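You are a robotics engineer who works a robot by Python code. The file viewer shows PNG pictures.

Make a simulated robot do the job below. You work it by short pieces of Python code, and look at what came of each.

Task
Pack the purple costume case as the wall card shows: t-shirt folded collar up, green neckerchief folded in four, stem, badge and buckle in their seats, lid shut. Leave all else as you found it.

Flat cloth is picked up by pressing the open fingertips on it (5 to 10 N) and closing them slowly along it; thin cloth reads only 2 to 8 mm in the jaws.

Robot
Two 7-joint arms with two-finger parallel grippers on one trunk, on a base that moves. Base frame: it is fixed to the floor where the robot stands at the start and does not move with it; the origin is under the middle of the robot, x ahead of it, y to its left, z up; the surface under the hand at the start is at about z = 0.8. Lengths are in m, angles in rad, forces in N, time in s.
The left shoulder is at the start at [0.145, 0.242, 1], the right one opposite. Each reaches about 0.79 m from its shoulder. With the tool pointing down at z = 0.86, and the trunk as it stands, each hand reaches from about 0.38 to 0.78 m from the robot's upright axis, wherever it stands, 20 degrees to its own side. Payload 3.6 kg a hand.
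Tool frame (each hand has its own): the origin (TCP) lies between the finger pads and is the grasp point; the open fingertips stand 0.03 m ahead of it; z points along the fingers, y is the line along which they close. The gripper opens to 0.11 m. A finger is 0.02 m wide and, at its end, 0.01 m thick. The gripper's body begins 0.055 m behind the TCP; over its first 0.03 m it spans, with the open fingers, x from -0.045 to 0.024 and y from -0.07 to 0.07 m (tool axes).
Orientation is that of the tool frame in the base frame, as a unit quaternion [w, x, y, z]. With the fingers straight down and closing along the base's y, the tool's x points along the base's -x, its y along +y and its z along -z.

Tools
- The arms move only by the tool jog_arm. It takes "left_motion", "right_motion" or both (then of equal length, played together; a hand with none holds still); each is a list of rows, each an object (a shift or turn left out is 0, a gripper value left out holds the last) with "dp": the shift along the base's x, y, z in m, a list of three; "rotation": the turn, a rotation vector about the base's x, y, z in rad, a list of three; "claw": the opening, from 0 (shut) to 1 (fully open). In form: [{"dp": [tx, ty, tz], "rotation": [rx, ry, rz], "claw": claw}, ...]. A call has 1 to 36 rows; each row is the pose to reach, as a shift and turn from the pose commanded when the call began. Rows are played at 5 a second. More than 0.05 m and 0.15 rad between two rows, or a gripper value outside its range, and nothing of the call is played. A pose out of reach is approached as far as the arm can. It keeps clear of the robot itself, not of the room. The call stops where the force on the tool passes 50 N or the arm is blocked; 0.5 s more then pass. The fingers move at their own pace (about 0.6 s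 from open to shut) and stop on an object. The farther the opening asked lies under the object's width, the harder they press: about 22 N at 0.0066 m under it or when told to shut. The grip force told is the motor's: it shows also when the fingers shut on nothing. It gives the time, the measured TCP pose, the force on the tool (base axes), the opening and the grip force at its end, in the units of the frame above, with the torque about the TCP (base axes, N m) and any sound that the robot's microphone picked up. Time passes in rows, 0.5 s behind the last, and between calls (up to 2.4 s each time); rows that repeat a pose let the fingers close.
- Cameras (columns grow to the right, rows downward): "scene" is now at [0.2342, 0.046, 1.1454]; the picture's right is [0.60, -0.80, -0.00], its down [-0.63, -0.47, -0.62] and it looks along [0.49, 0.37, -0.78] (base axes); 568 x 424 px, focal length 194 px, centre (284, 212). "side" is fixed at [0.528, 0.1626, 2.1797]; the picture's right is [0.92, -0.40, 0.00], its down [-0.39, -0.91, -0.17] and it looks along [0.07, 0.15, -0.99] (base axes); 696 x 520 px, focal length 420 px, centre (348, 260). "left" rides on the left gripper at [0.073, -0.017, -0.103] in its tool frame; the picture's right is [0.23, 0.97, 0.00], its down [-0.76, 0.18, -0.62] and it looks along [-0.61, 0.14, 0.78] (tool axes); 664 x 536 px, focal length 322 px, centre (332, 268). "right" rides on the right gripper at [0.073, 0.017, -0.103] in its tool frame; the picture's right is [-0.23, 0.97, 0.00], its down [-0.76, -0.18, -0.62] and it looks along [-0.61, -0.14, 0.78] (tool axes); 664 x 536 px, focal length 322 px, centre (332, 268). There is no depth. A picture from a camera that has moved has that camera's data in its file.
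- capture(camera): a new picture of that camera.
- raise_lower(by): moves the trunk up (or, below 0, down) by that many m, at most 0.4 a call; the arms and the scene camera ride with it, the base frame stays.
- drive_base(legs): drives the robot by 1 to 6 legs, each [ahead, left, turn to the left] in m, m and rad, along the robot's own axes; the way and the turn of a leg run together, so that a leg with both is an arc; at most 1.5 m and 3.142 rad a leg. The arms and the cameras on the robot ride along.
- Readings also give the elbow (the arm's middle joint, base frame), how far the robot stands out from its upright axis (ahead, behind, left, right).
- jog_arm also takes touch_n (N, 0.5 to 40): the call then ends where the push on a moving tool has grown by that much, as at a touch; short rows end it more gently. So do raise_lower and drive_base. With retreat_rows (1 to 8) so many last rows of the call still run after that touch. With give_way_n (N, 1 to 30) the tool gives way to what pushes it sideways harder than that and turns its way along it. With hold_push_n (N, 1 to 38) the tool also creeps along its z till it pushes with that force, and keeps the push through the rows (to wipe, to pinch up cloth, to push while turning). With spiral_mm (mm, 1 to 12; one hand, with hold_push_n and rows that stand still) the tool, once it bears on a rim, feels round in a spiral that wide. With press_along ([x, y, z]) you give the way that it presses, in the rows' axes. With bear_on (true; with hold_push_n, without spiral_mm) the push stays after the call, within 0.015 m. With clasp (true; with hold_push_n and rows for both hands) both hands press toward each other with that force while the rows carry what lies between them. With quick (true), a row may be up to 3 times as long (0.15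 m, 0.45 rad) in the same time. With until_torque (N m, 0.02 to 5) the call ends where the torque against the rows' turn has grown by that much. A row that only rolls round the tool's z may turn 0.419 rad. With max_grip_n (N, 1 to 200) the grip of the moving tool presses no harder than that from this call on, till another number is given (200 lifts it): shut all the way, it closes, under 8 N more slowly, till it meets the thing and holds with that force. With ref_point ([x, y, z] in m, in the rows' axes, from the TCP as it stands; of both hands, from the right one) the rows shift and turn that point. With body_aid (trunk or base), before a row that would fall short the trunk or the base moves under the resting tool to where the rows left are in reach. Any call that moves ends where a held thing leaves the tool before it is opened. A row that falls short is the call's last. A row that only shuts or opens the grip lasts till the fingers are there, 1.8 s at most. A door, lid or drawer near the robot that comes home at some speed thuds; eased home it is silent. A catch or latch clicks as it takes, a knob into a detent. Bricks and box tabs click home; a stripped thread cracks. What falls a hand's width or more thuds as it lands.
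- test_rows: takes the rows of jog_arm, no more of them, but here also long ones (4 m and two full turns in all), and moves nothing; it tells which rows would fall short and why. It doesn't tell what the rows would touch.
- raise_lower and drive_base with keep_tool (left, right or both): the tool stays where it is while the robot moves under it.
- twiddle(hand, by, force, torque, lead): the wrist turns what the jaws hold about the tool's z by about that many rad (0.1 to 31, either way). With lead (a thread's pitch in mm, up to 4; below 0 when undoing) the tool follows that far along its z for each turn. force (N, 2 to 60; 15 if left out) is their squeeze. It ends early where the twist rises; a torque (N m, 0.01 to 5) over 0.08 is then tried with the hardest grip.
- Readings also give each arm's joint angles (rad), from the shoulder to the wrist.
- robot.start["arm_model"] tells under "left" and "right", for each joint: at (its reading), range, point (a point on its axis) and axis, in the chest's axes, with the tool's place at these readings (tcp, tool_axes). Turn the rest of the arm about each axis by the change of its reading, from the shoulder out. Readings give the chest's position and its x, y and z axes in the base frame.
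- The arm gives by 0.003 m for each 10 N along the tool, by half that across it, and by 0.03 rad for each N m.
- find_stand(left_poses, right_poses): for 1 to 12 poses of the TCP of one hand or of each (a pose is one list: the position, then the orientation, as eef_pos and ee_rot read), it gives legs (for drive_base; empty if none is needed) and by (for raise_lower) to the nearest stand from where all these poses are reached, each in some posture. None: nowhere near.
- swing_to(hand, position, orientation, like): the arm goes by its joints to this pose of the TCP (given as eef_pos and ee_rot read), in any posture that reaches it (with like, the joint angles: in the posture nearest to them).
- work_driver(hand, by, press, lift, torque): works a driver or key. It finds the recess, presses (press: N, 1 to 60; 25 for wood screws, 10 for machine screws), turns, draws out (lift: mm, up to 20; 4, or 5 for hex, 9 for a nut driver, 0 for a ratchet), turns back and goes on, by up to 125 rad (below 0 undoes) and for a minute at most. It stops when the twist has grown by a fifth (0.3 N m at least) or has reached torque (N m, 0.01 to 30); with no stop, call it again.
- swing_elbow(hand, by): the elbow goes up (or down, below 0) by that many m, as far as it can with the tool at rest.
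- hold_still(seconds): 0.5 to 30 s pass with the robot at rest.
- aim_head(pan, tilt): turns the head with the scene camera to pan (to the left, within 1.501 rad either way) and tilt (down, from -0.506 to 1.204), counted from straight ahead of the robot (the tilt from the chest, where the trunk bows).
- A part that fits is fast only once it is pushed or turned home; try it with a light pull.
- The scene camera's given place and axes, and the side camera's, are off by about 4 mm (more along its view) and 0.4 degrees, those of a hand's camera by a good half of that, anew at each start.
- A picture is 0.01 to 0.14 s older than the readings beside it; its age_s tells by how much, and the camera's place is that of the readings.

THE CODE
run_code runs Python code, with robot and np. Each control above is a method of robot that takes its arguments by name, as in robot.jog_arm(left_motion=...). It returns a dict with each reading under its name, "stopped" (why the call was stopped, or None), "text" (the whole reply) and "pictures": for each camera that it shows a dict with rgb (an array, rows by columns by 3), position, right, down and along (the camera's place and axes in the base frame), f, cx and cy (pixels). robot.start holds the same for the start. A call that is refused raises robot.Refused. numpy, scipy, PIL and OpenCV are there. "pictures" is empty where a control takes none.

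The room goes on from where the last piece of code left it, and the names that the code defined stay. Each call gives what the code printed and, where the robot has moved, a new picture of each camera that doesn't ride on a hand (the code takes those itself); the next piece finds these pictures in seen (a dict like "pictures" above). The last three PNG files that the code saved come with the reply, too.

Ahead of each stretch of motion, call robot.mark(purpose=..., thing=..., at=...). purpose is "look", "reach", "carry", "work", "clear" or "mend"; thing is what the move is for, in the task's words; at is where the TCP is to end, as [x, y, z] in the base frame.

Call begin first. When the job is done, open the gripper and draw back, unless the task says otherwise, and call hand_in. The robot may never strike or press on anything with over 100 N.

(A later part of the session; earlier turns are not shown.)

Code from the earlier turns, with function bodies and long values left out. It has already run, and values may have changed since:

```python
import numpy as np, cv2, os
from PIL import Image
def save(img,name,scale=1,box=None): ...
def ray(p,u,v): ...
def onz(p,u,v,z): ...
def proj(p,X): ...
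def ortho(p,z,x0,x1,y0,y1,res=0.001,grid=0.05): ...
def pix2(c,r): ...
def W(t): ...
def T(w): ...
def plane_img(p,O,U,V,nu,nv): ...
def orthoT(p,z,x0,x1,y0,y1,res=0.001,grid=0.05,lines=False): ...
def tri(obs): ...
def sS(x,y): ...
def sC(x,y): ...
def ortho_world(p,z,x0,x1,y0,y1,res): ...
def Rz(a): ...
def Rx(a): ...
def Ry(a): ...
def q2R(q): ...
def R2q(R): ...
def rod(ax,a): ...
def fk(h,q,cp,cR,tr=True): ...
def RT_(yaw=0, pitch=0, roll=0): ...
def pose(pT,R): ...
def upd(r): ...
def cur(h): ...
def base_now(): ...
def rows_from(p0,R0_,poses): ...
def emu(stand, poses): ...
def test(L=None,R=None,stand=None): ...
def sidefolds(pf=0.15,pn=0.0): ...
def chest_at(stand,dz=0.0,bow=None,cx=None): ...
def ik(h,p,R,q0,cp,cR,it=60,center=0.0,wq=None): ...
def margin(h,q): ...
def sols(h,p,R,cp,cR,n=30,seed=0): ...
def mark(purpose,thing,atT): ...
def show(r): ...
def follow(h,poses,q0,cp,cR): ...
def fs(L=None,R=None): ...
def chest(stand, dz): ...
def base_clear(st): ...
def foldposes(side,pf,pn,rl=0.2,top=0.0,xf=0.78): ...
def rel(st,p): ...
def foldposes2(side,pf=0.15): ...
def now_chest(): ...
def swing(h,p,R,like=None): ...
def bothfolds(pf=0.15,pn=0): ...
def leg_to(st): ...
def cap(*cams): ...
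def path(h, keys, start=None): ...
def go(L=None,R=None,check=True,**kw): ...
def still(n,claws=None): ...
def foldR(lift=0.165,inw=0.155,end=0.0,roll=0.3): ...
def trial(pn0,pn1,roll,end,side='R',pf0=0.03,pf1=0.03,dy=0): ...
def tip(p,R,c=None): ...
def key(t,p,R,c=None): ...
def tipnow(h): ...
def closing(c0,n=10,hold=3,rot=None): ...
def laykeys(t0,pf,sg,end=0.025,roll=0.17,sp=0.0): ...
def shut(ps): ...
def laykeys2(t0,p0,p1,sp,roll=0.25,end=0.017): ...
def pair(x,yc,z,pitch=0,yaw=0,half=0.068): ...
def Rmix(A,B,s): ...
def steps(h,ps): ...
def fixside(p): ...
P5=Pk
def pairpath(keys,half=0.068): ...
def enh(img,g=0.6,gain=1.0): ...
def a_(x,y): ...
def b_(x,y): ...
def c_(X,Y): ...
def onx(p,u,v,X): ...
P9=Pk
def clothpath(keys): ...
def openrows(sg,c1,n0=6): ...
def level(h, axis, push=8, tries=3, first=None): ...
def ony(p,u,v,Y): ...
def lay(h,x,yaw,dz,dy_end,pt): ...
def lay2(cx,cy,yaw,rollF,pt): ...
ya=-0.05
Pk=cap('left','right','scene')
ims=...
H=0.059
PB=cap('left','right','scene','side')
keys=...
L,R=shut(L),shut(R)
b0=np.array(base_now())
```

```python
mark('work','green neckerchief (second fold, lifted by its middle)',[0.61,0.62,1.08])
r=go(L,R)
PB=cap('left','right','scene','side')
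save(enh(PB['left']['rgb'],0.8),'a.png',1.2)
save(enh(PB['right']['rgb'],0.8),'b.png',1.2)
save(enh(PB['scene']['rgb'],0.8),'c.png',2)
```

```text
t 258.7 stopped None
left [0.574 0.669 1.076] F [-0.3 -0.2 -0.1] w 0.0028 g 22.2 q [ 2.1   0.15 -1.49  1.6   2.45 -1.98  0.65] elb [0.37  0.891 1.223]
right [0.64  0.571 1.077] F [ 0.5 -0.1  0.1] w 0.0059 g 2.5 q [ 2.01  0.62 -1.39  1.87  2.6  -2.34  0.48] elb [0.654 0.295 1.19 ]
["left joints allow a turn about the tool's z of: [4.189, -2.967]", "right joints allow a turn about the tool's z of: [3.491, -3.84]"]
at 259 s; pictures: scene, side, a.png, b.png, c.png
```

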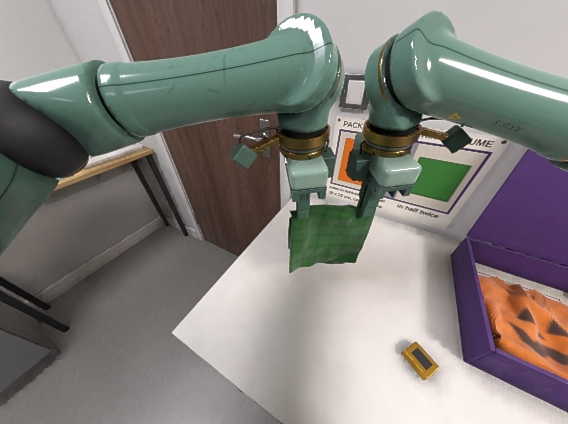

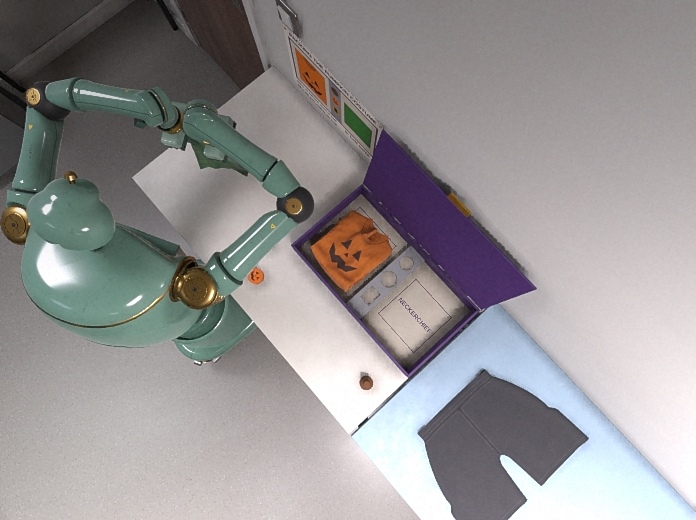

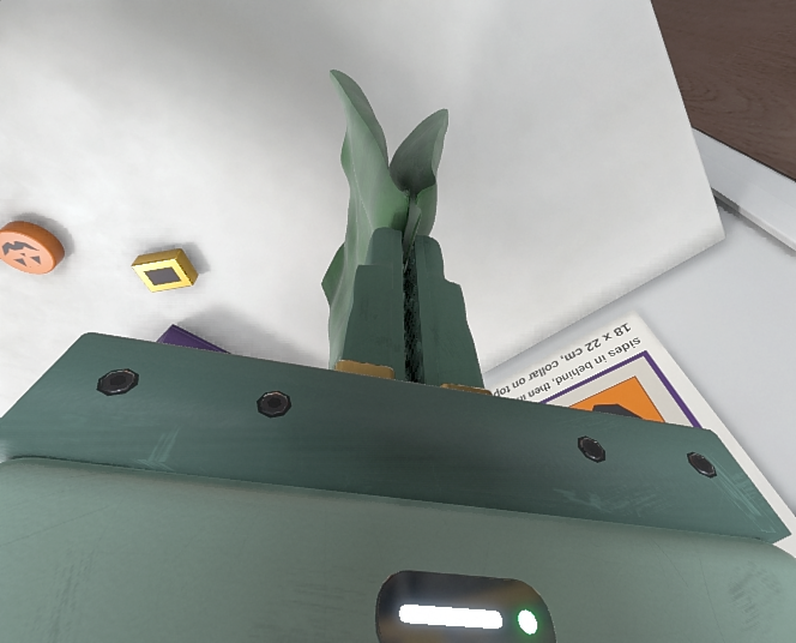

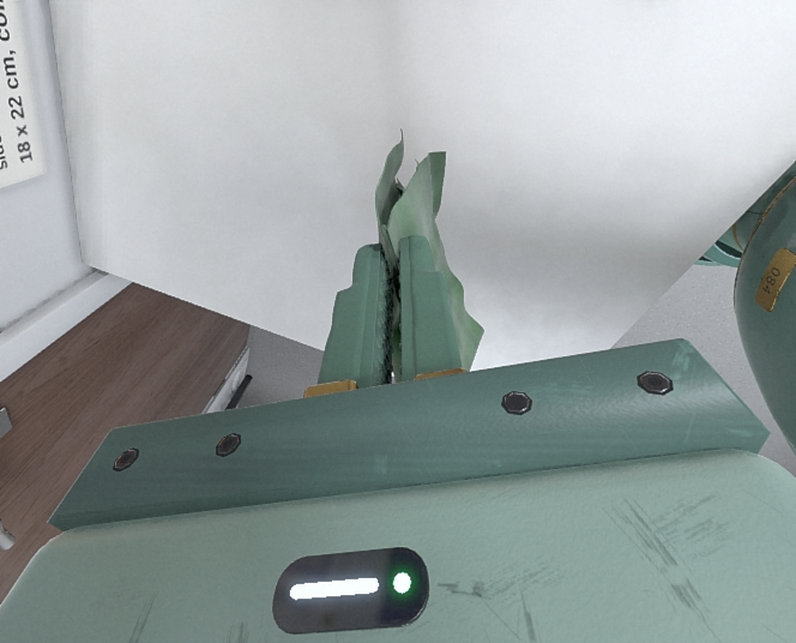

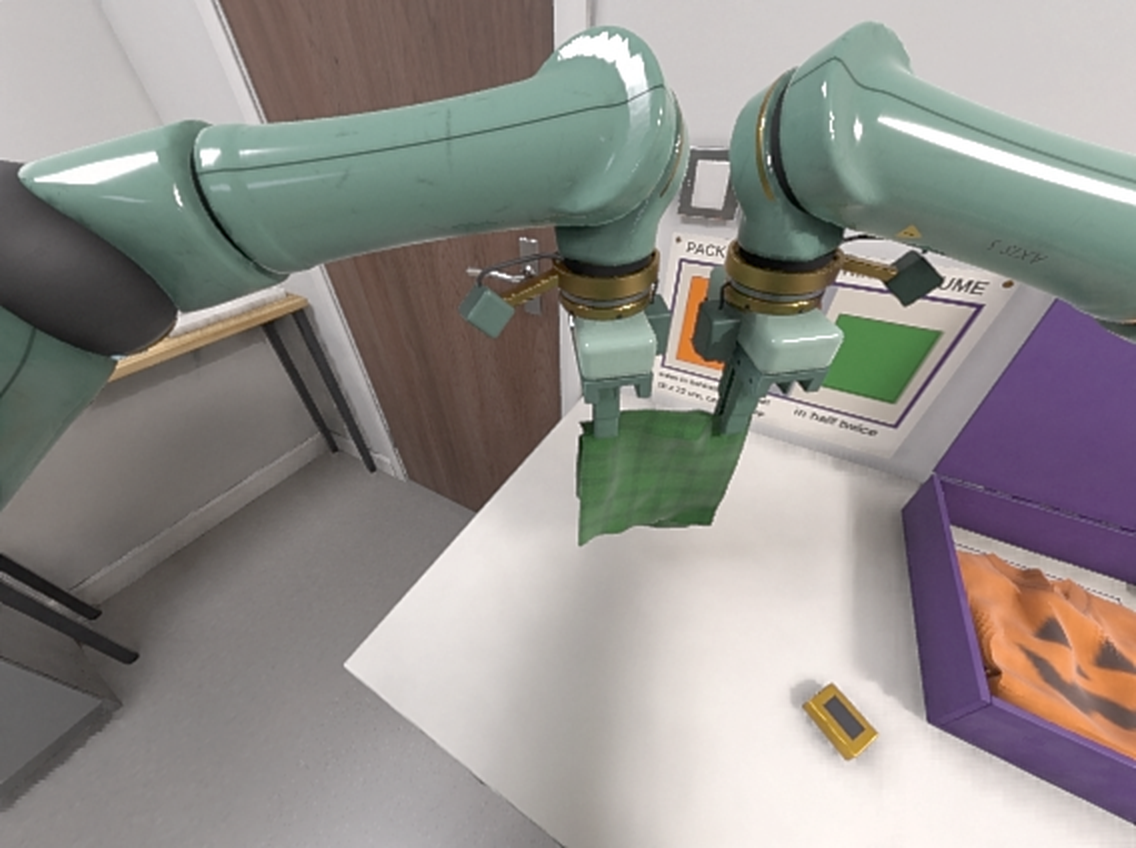

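```python
rr=robot.capture(camera='scene'); print(rr['text'])
p=PB['scene']
# plane of the cloth: vertical through both tips
tl,tr=tipnow('left'),tipnow('right'); print(tl,tr)
u=(tl-tr);u[2]=0;u/=np.linalg.norm(u); n=np.array([u[1],-u[0],0]); c=(tl+tr)/2
def onpl(p,uu,vv,c,n):
    d=T(p['along']+p['right']*(uu-p['cx'])/p['f']+p['down']*(vv-p['cy'])/p['f']); o=T(p['position'])
    return o+d*((c-o)@n)/(d@n)
for uv in [(581,423),(579,545),(712,524),(750,420),(650,410),(650,526)]:
    q=onpl(p,uv[0]/2,uv[1]/2,c,n); print(uv,((q-c)@u).round(3),(q[2]-c[2]).round(3))
save(enh(p['rgb'],0.8),'c.png',5,(260,170,410,300))
```

```text
taken
[0.577 0.669 1.046] [0.643 0.57  1.047]
(581, 423) 0.082 0.012
(579, 545) 0.08 -0.188
(712, 524) -0.085 -0.165
(750, 420) -0.082 0.003
(650, 410) 0.019 0.022
(650, 526) -0.006 -0.159
at 259 s; pictures: c.png
```

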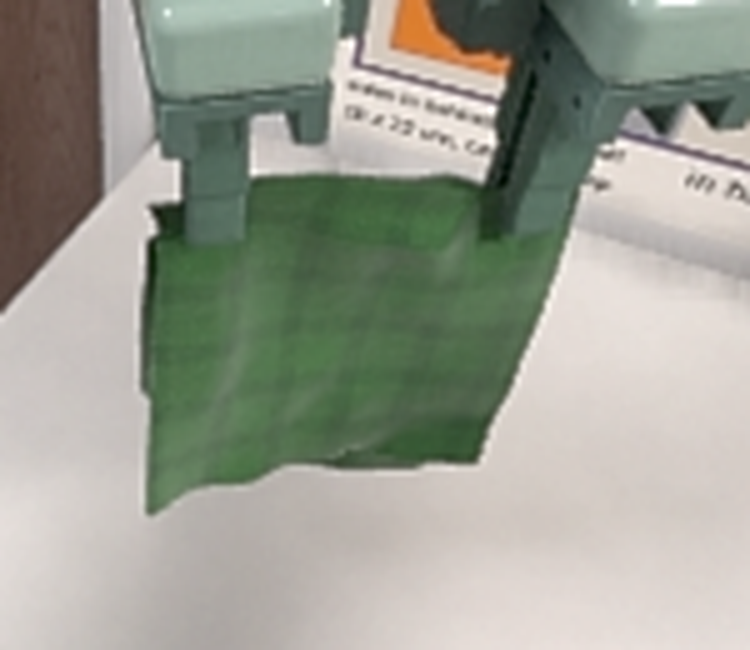

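```python
mark('carry','green neckerchief',[0.62,-0.08,1.08])
S=(0.165,0.08,-0.15)
r=show(robot.drive_base(legs=[leg_to(S)]))
print(base_now(),tipnow('left'),tipnow('right'))
PC=cap('left','right','scene','side')
save(enh(PC['left']['rgb'],0.8),'a.png',1.3)
save(enh(PC['right']['rgb'],0.8),'b.png',1.3)
save(enh(PC['scene']['rgb'],0.8),'c.png',2)
```

```text
t 262.4 stopped None
left [ 0.618 -0.032  1.076] F [-0.6 -0.1 -0.1] w 0.0028 g 21.9 q [ 2.1   0.15 -1.49  1.6   2.45 -1.98  0.65] elb [0.593 0.269 1.223]
right [ 0.609 -0.15   1.077] F [ 0.2 -0.6  0.2] w 0.0056 g 2.8 q [ 2.01  0.62 -1.39  1.87  2.6  -2.34  0.48] elb [ 0.452 -0.376  1.19 ]
(np.float64(0.1652778603227693), np.float64(0.07548952832762404), np.float64(-0.16214058236695664)) [ 0.62  -0.034  1.046] [ 0.612 -0.153  1.047]
at 262 s; pictures: scene, side, a.png, b.png, c.png
```

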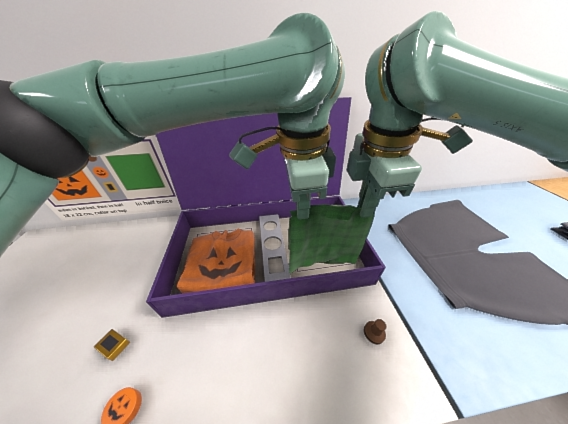

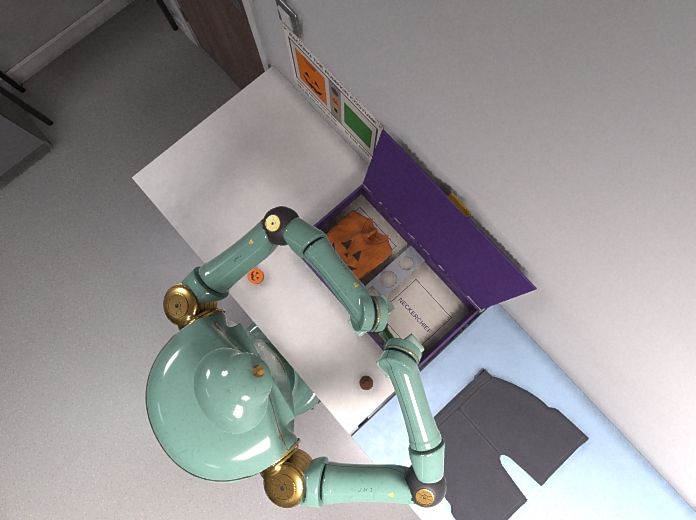

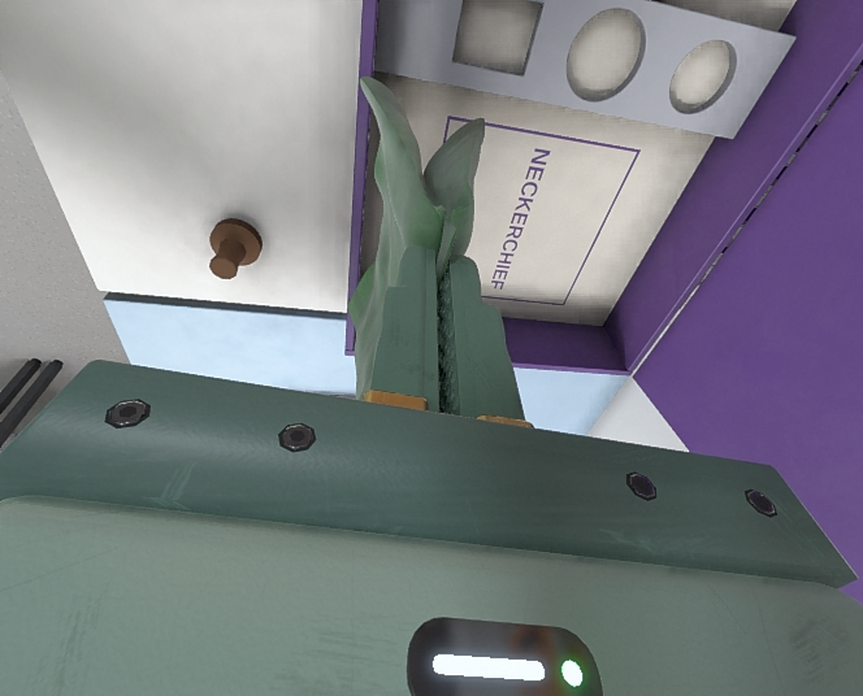

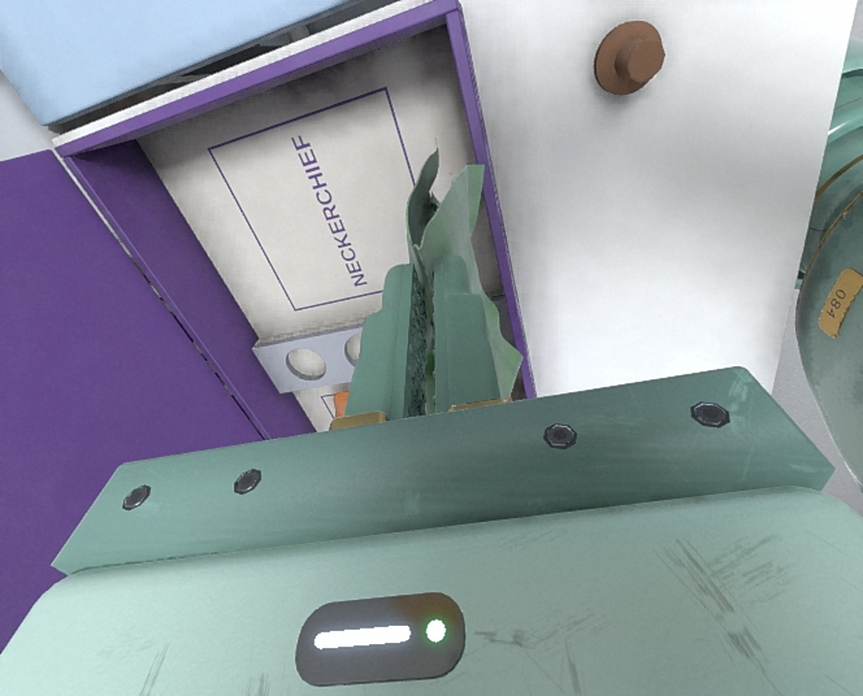

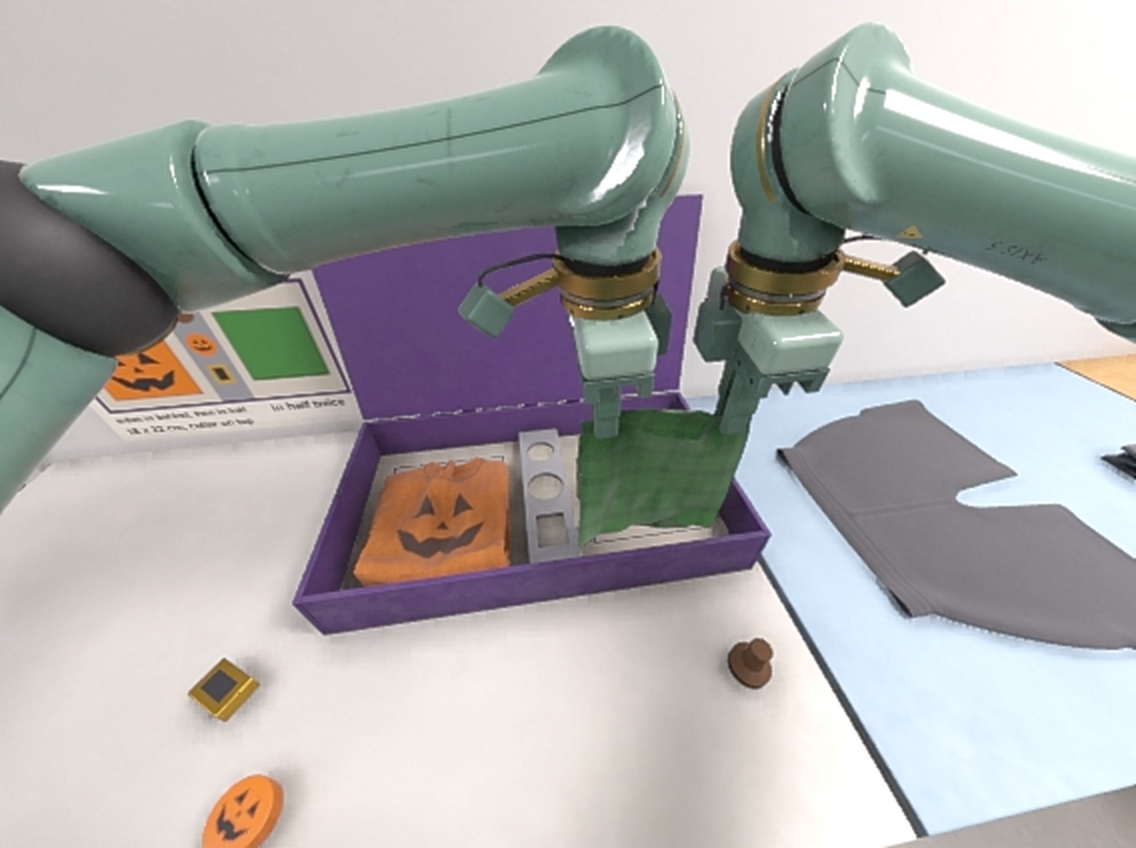

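```python
pl,pr,ps_=PC['left'],PC['right'],PC['scene']
def t3(obs):
    o=tri(obs); return o
# outline corners
print(t3([(pl,640/1.3,151/1.3),(pr,296/1.3,310/1.3)]))
for nm,obs in {'far-left':[(pl,640/1.3,151/1.3),(pr,296/1.3,310/1.3)],'far-right':[(pl,566/1.3,304/1.3),(pr,208/1.3,149/1.3)],
   'near-left cloth corner':[(pl,363/1.3,77/1.3),(pr,521/1.3,360/1.3),(ps_,579/2,545/2)],
   'near-right cloth corner':[(pl,349/1.3,313/1.3),(pr,484/1.3,165/1.3),(ps_,712/2,524/2)]}.items():
    o=tri(obs); o0=o[0] if isinstance(o,tuple) else o; print(nm,T(o0).round(4),o[1:] if isinstance(o,tuple) else '')
a=orthoT(pl,0.808,0.55,0.95,-0.3,0.1,0.0007,0.05); b=orthoT(pr,0.808,0.55,0.95,-0.3,0.1,0.0007,0.05)
save(np.hstack([a,b]),'a.png',1.2)
```

```text
(array([0.802, 0.223, 0.795]), [array([1.5, 0.6]), array([ 1.2, -0.5])])
far-left [ 0.832 -0.042  0.795] ([array([1.5, 0.6]), array([ 1.2, -0.5])],)
far-right [ 0.831 -0.214  0.795] ([array([1.2, 0.6]), array([ 1.7, -0.5])],)
near-left cloth corner [ 0.592 -0.004  0.907] ([array([5.7, 5.6]), array([ 4.2, -0.7]), array([-1.2,  0.1])],)
near-right cloth corner [ 0.589 -0.159  0.915] ([array([2.5, 1.4]), array([ 3.6, -1.5]), array([-0.6,  0.1])],)
at 262 s; pictures: a.png
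```

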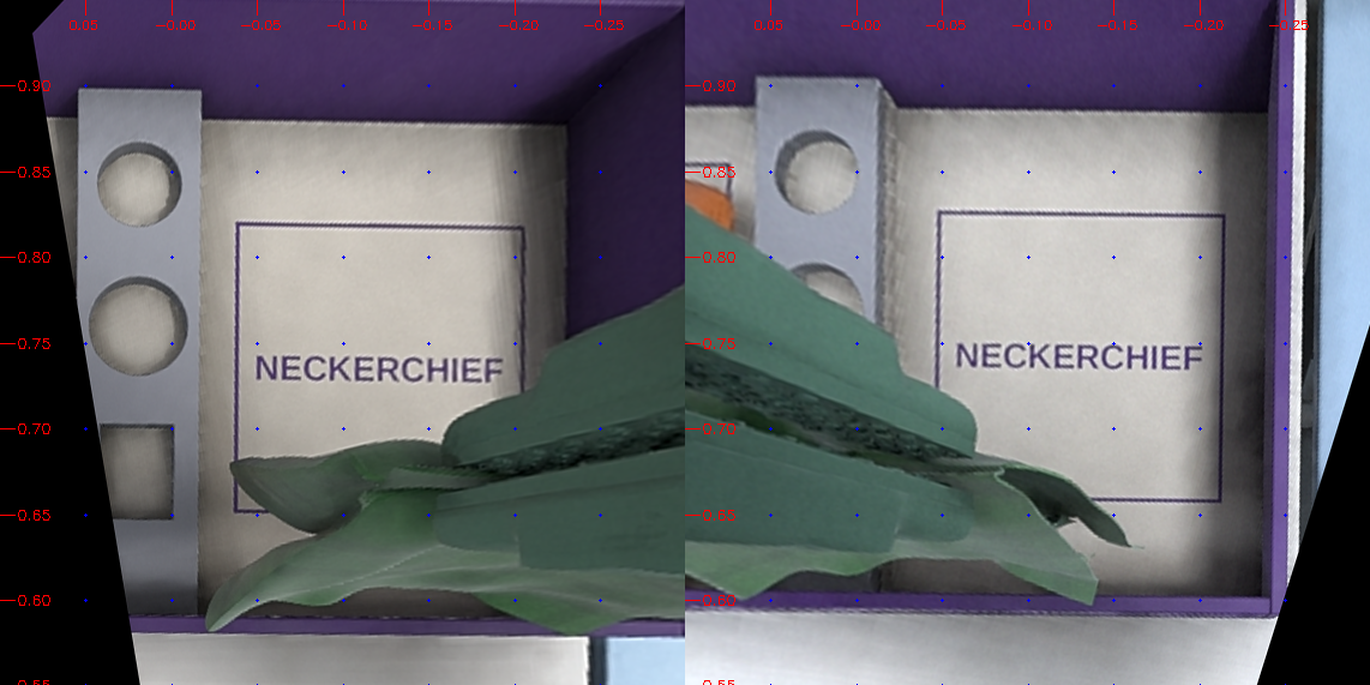

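```python
yc=-0.131
keys=[(6,0.72,-0.122,1.042,0.25,-0.02),(13,0.842,yc,0.972,0.38,0),(16,0.838,yc,0.95,0.40,0),(20,0.80,yc,0.938,0.40,0),(24,0.758,yc,0.912,0.38,0),(29,0.712,yc,0.865,0.3,0),(35,0.683,yc,0.823,0.2,0)]
L,R=pairpath(keys,H); L,R=shut(L),shut(R)
print(steps('left',L),steps('right',R))
# body corners against front wall / lid
for p,Rr,c in R[::2]:
    cs=[p+Rr@np.array([x,y,-0.055]) for x in(-0.045,0.024) for y in(-0.07,0.07)]
    cs=np.array(cs); print((p+0.03*Rr[:,2]).round(3),'near',cs[cs[:,0].argmin()].round(3),'far',cs[cs[:,0].argmax()].round(3))
print(test(L,R)['text'])
```

```text
(np.float64(0.024887241892860255), np.float64(0.03754274221073015)) (np.float64(0.02527021704150683), np.float64(0.03824251690391952))
[ 0.621 -0.156  1.047] near [ 0.541 -0.17   1.125] far [ 0.685 -0.109  1.136]
[ 0.656 -0.167  1.046] near [ 0.572 -0.185  1.119] far [ 0.714 -0.122  1.139]
[ 0.699 -0.178  1.043] near [ 0.612 -0.199  1.111] far [ 0.75  -0.134  1.142]
[ 0.739 -0.183  1.038] near [ 0.648 -0.206  1.101] far [ 0.784 -0.139  1.139]
[ 0.784 -0.187  1.019] near [ 0.691 -0.21   1.078] far [ 0.825 -0.142  1.122]
[ 0.825 -0.189  0.994] near [ 0.729 -0.213  1.049] far [ 0.861 -0.144  1.098]
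[ 0.842 -0.19   0.972] near [ 0.745 -0.145  1.025] far [ 0.875 -0.145  1.077]
[ 0.84  -0.19   0.956] near [ 0.743 -0.145  1.007] far [ 0.872 -0.214  1.061]
[ 0.832 -0.19   0.946] near [ 0.735 -0.145  0.997] far [ 0.864 -0.145  1.052]
[ 0.811 -0.19   0.941] near [ 0.713 -0.145  0.992] far [ 0.842 -0.145  1.047]
[ 0.79  -0.19   0.933] near [ 0.692 -0.214  0.984] far [ 0.821 -0.145  1.039]
[ 0.768 -0.19   0.92 ] near [ 0.671 -0.145  0.972] far [ 0.801 -0.214  1.025]
[ 0.748 -0.19   0.904] near [ 0.652 -0.214  0.958] far [ 0.783 -0.145  1.008]
[ 0.728 -0.19   0.884] near [ 0.634 -0.214  0.941] far [ 0.766 -0.145  0.987]
[ 0.712 -0.19   0.865] near [ 0.62  -0.145  0.926] far [ 0.754 -0.145  0.967]
[ 0.699 -0.19   0.847] near [ 0.61  -0.214  0.911] far [ 0.745 -0.145  0.948]
[ 0.688 -0.19   0.831] near [ 0.601 -0.214  0.899] far [ 0.738 -0.145  0.93 ]
[ 0.683 -0.19   0.823] near [ 0.598 -0.145  0.892] far [ 0.735 -0.145  0.92 ]
every row is in reach
at 263 s; pictures: scene, side
```

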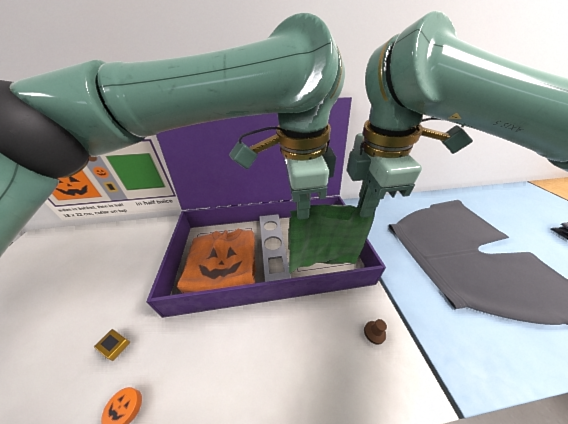

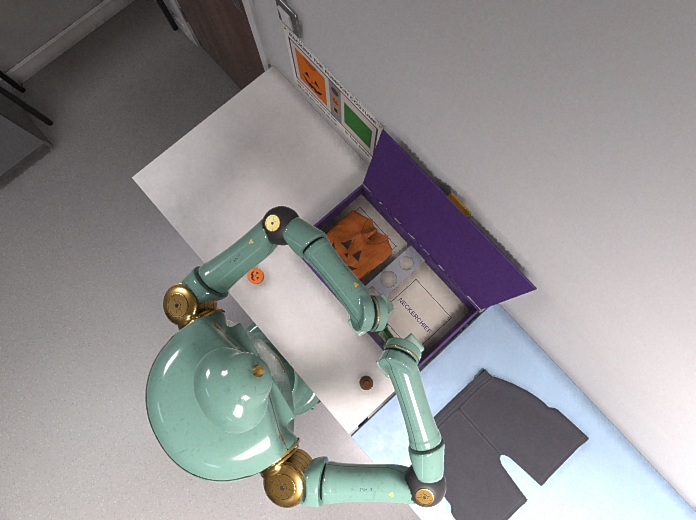

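```python
mark('carry','green neckerchief',[0.677,yc,0.852])
r=go(L,R)
PD=cap('left','right','scene','side')
save(enh(PD['left']['rgb'],0.7),'a.png',1.3)
save(enh(PD['right']['rgb'],0.7),'b.png',1.3)
save(enh(PD['scene']['rgb'],0.8),'c.png',4,(200,150,420,320))
```

```text
t 271.0 stopped None
left [ 0.677 -0.071  0.853] F [-0.1  0.   0.2] w 0.0028 g 22.6 q [ 1.67 -0.03 -1.7   1.32  1.8  -1.7   0.51] elb [0.595 0.212 1.084]
right [ 0.677 -0.189  0.853] F [ 0.6 -0.5  0.2] w 0.0056 g 2.3 q [ 1.23  0.63 -1.09  1.76  1.67 -1.99 -0.12] elb [ 0.422 -0.378  0.995]
["left joints allow a turn about the tool's z of: [3.491, -2.967]", "right joints allow a turn about the tool's z of: [3.142, -2.793]"]
at 271 s; pictures: scene, side, a.png, b.png, c.png
```

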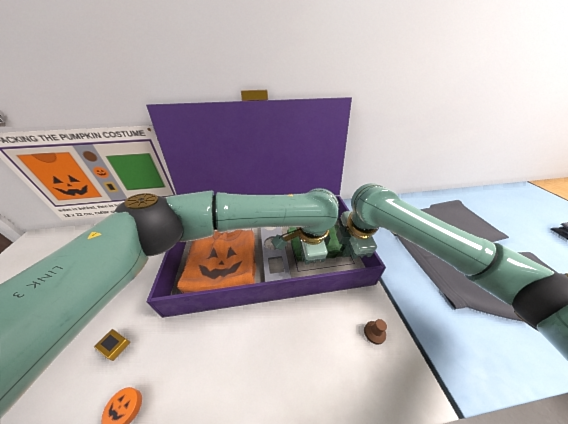

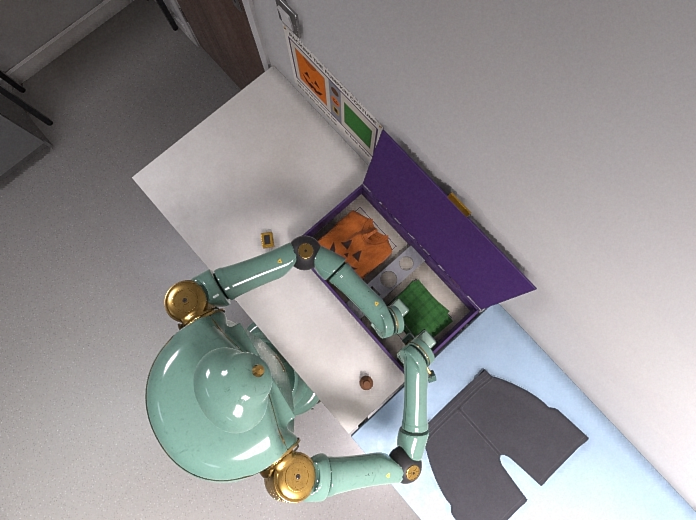

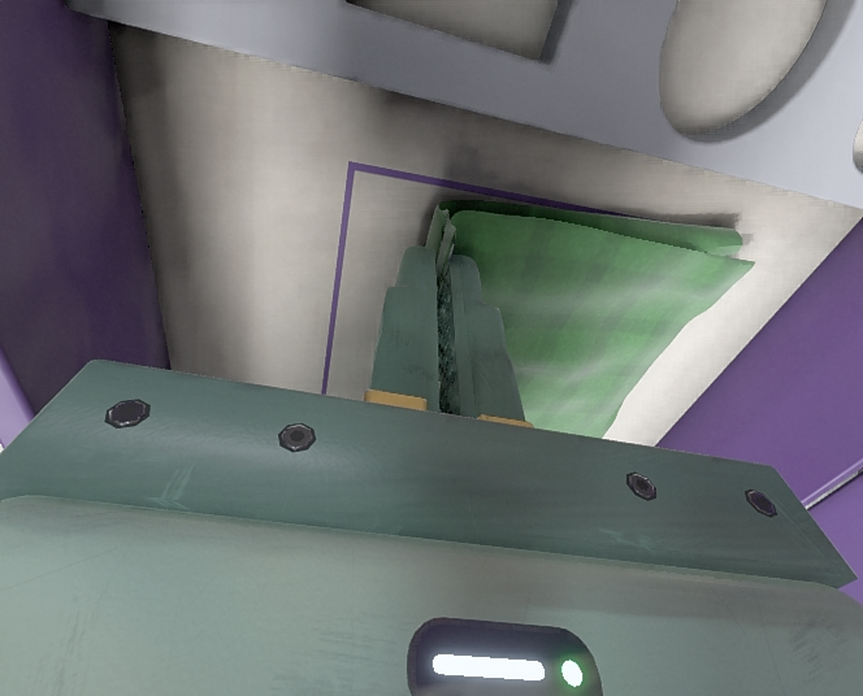

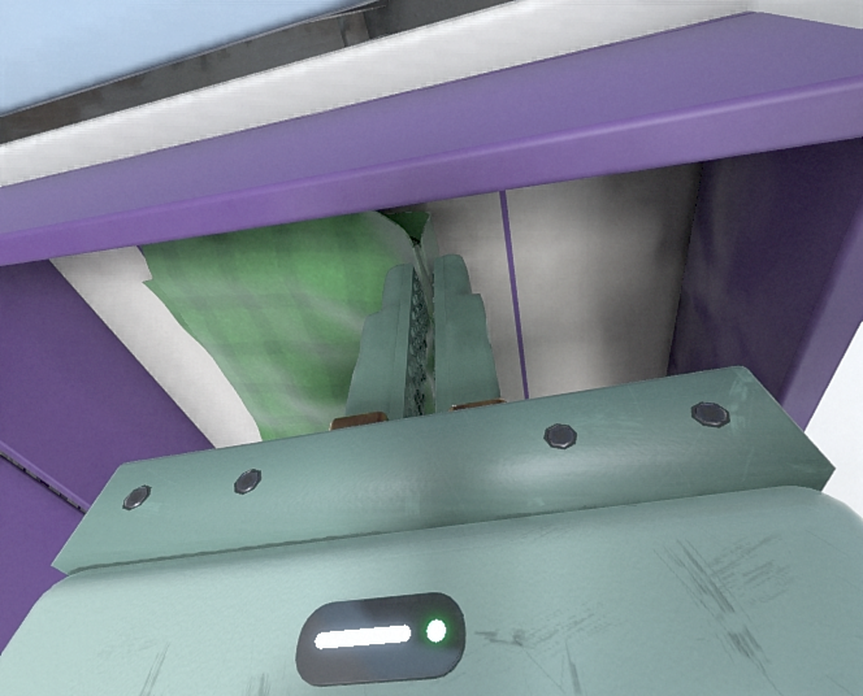

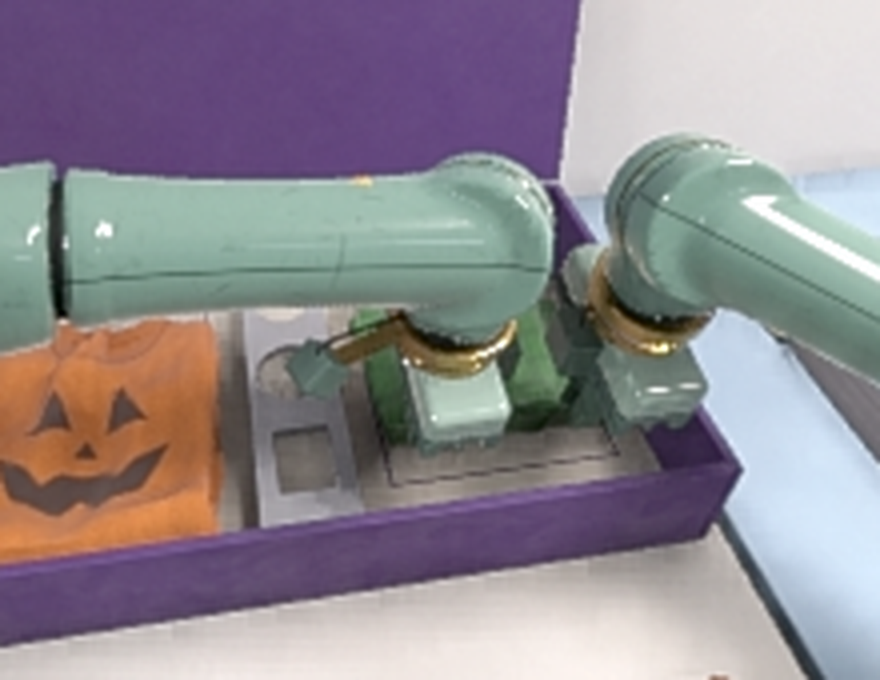

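```python
keys=[(3,0.674,yc,0.825,0.2,0),(6,0.660,yc,0.838,0.18,0),(9,0.648,yc,0.875,0.14,0),(14,0.635,yc,0.97,0.1,0)]
L,R=pairpath(keys,H)
cl=[0.12,0.2,0.26,0.3,0.3,0.3,0.3,0.3,0.35,0.4,0.45,0.5,0.55,0.6]
L=[(p,Rr,c) for (p,Rr,_),c in zip(L,cl)];R=[(p,Rr,c) for (p,Rr,_),c in zip(R,cl)]
print(steps('left',L))
mark('clear','green neckerchief',[0.632,yc,1.0])
r=go(L,R)
PE=cap('left','right','scene','side')
save(enh(PE['left']['rgb'],0.7),'a.png',1.3)
save(enh(PE['right']['rgb'],0.7),'b.png',1.3)
save(enh(PE['scene']['rgb'],0.8),'c.png',4,(200,150,420,320))
```

```text
(np.float64(0.023666388446831086), np.float64(0.015014447072408264))
t 274.3 stopped None
left [ 0.632 -0.072  1.   ] F [-0.4 -0.2 -0.2] w 0.0658 g 0.1 q [ 1.97 -0.01 -1.59  1.43  2.29 -1.92  0.65] elb [0.594 0.217 1.183]
right [ 0.632 -0.19   1.   ] F [ 0.1 -0.3  0.5] w 0.0661 g 0.0 q [ 1.66  0.73 -1.2   1.89  2.32 -2.28  0.22] elb [ 0.435 -0.403  1.104]
["left joints allow a turn about the tool's z of: [4.189, -2.967]", "right joints allow a turn about the tool's z of: [3.491, -3.491]"]
at 274 s; pictures: scene, side, a.png, b.png, c.png
```

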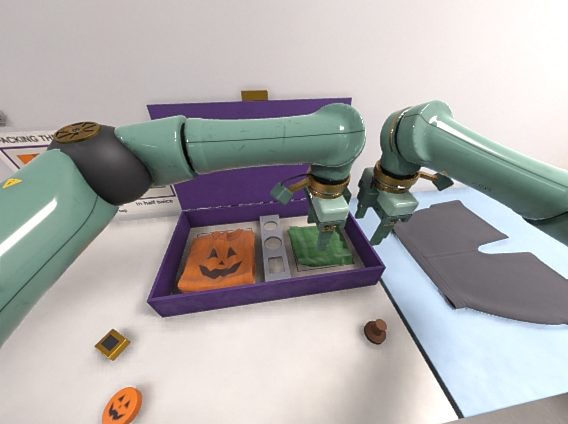

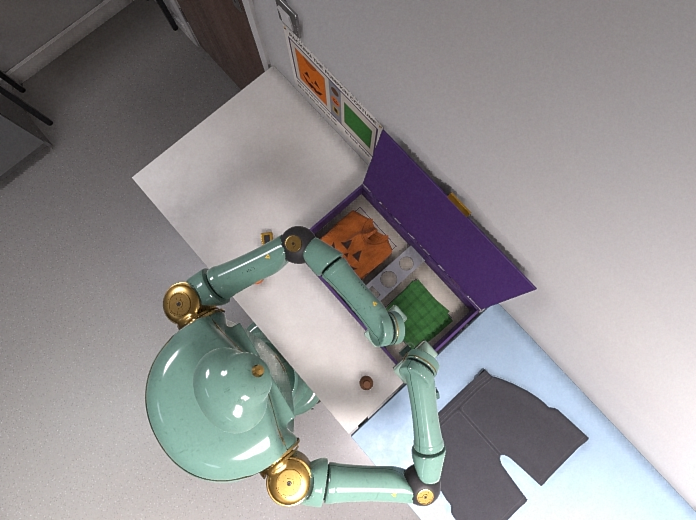

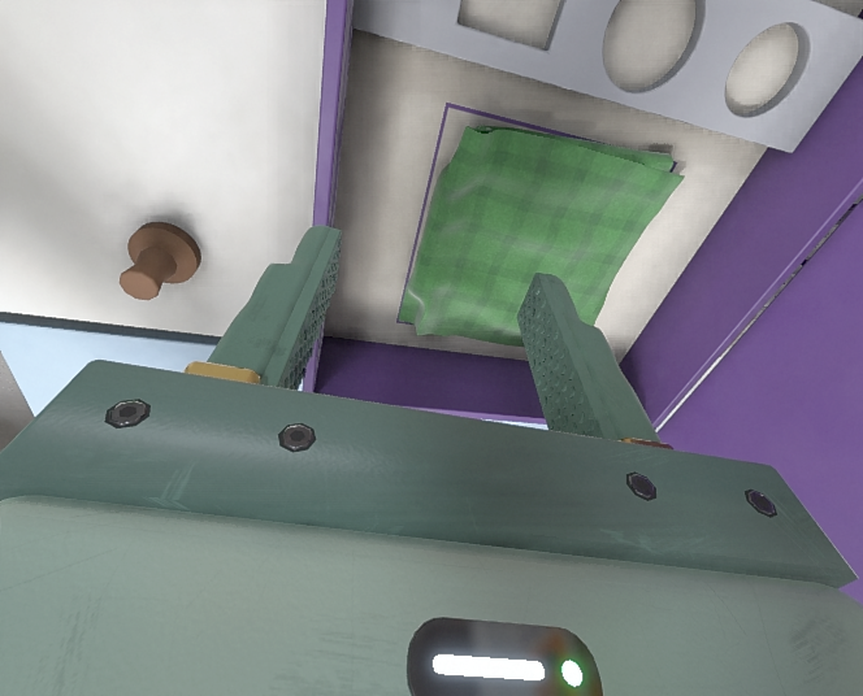

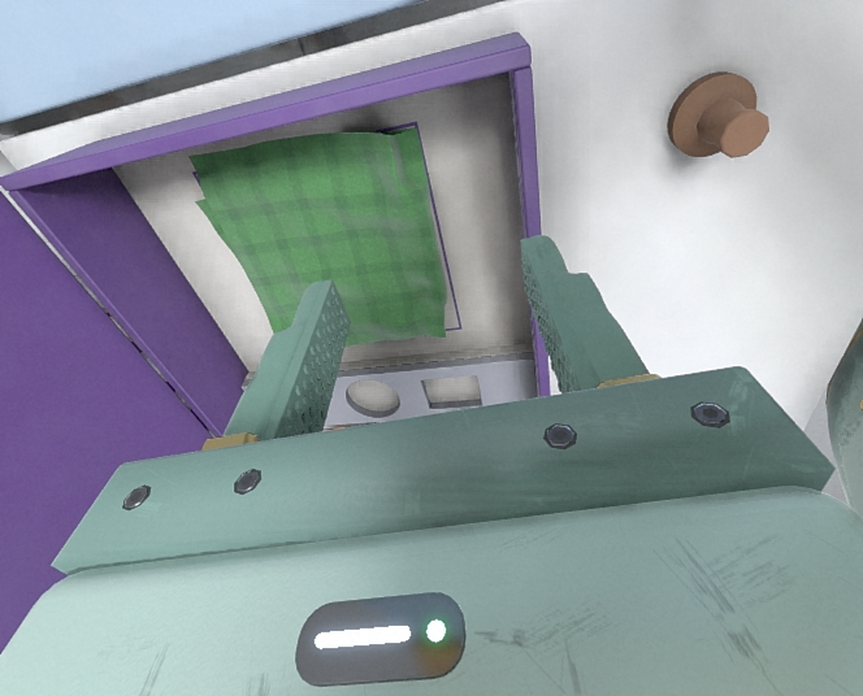

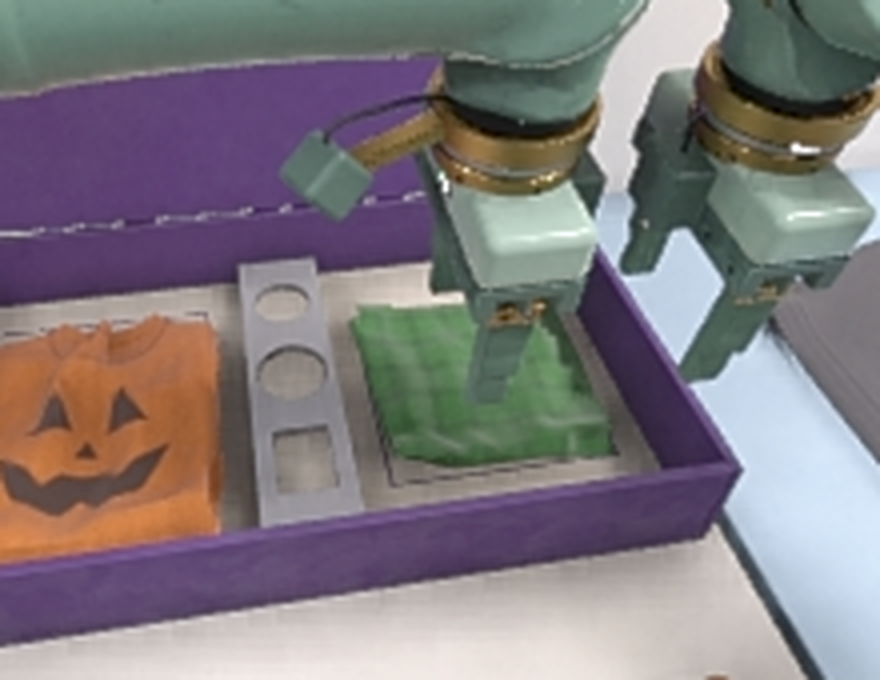

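```python
def crop(p,c,half,scale,g=0.8,z=None):
    u,v=proj(p,W(np.array(c))); u0,v0=int(u-half),int(v-half)
    im=Image.fromarray(enh(p['rgb'],g).astype(np.uint8)).crop((u0,v0,u0+2*half,v0+2*half)).resize((2*half*scale,)*2,Image.BICUBIC)
    return np.array(im),(u0,v0)
ims=[]
for p in (PC['left'],PC['right'],PE['left'],PE['right']):
    im,o=crop(p,[0.485,-0.18,0.82],50,5); ims.append(im); print(o,T(p['position']).round(3))
save(np.vstack([np.hstack(ims[:2]),np.hstack(ims[2:])]),'a.png')
```

```text
(138, 149) [0.597 0.049 1.172]
(434, -6) [ 0.578 -0.213  1.183]
(84, 159) [0.605 0.    1.101]
(500, 41) [ 0.604 -0.263  1.101]
at 274 s; pictures: a.png
```

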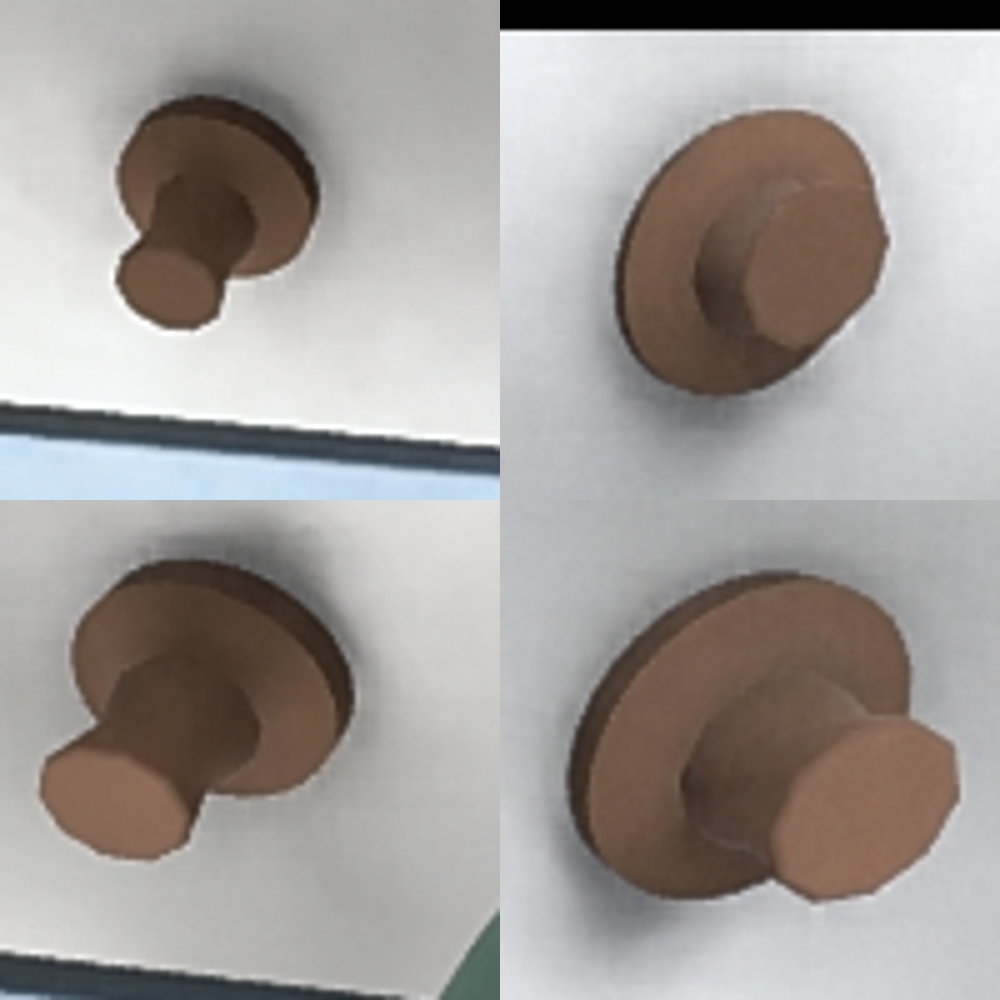

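```python
top=[(PC['left'],172,206),(PC['right'],497,47.4),(PE['left'],107.2,220),(PE['right'],573.2,102.6)]
bas=[(PC['left'],181,188),(PC['right'],483.6,44.4),(PE['left'],125,196.6),(PE['right'],549.6,88.6)]
for nm,ob in(('top',top),('base',bas)):
    o=tri(ob); print(nm,T(o[0]).round(4),o[1])
    o=tri([ob[1],ob[3]]); print(' right only',T(o[0]).round(4),o[1])
    o=tri([ob[0],ob[2]]); print(' left only',T(o[0]).round(4),o[1])
for z,ob in((0.846,top),(0.808,bas)):
    for p,u,v in ob: print(z,T(onz(p,u,v,z)).round(4))
ims=[orthoT(p,z,0.45,0.52,-0.215,-0.145,0.0002,0.01) for z in (0.808,0.846) for p in (PC['left'],PE['left'],PC['right'],PE['right'])]
save(np.vstack([np.hstack(ims[:4]),np.hstack(ims[4:])]),'a.png')
ims=[orthoT(p,0.822,0.62,0.90,-0.04,0.07,0.0003,0.01) for p in (PC['left'],PE['left'],PC['right'],PE['right'])]
save(np.hstack([enh(i,0.8) for i in ims]),'b.png')
```

```text
top [ 0.477 -0.176  0.845] [array([3.2, 1.1]), array([ 6.4, -1.6]), array([ 6. , -1.3]), array([4.6, 0.4])]
 right only [ 0.482 -0.178  0.847] [array([ 0.9, -1.2]), array([-1.4,  1.1])]
 left only [ 0.477 -0.17   0.854] [array([0.1, 1.2]), array([-0. , -1.6])]
base [ 0.476 -0.177  0.802] [array([2.9, 0.9]), array([ 6.4, -0.8]), array([ 5.9, -0.2]), array([ 3.9, -0.4])]
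 right only [ 0.483 -0.179  0.811] [array([ 0.8, -1. ]), array([-1.1,  0.9])]
 left only [ 0.477 -0.169  0.816] [array([-0.1,  0.8]), array([ 0.2, -1. ])]
0.846 [ 0.474 -0.174  0.846]
0.846 [ 0.482 -0.177  0.846]
0.846 [ 0.473 -0.178  0.846]
0.846 [ 0.48  -0.178  0.846]
0.808 [ 0.474 -0.173  0.808]
0.808 [ 0.483 -0.179  0.808]
0.808 [ 0.473 -0.175  0.808]
0.808 [ 0.481 -0.179  0.808]
at 274 s; pictures: a.png, b.png
```

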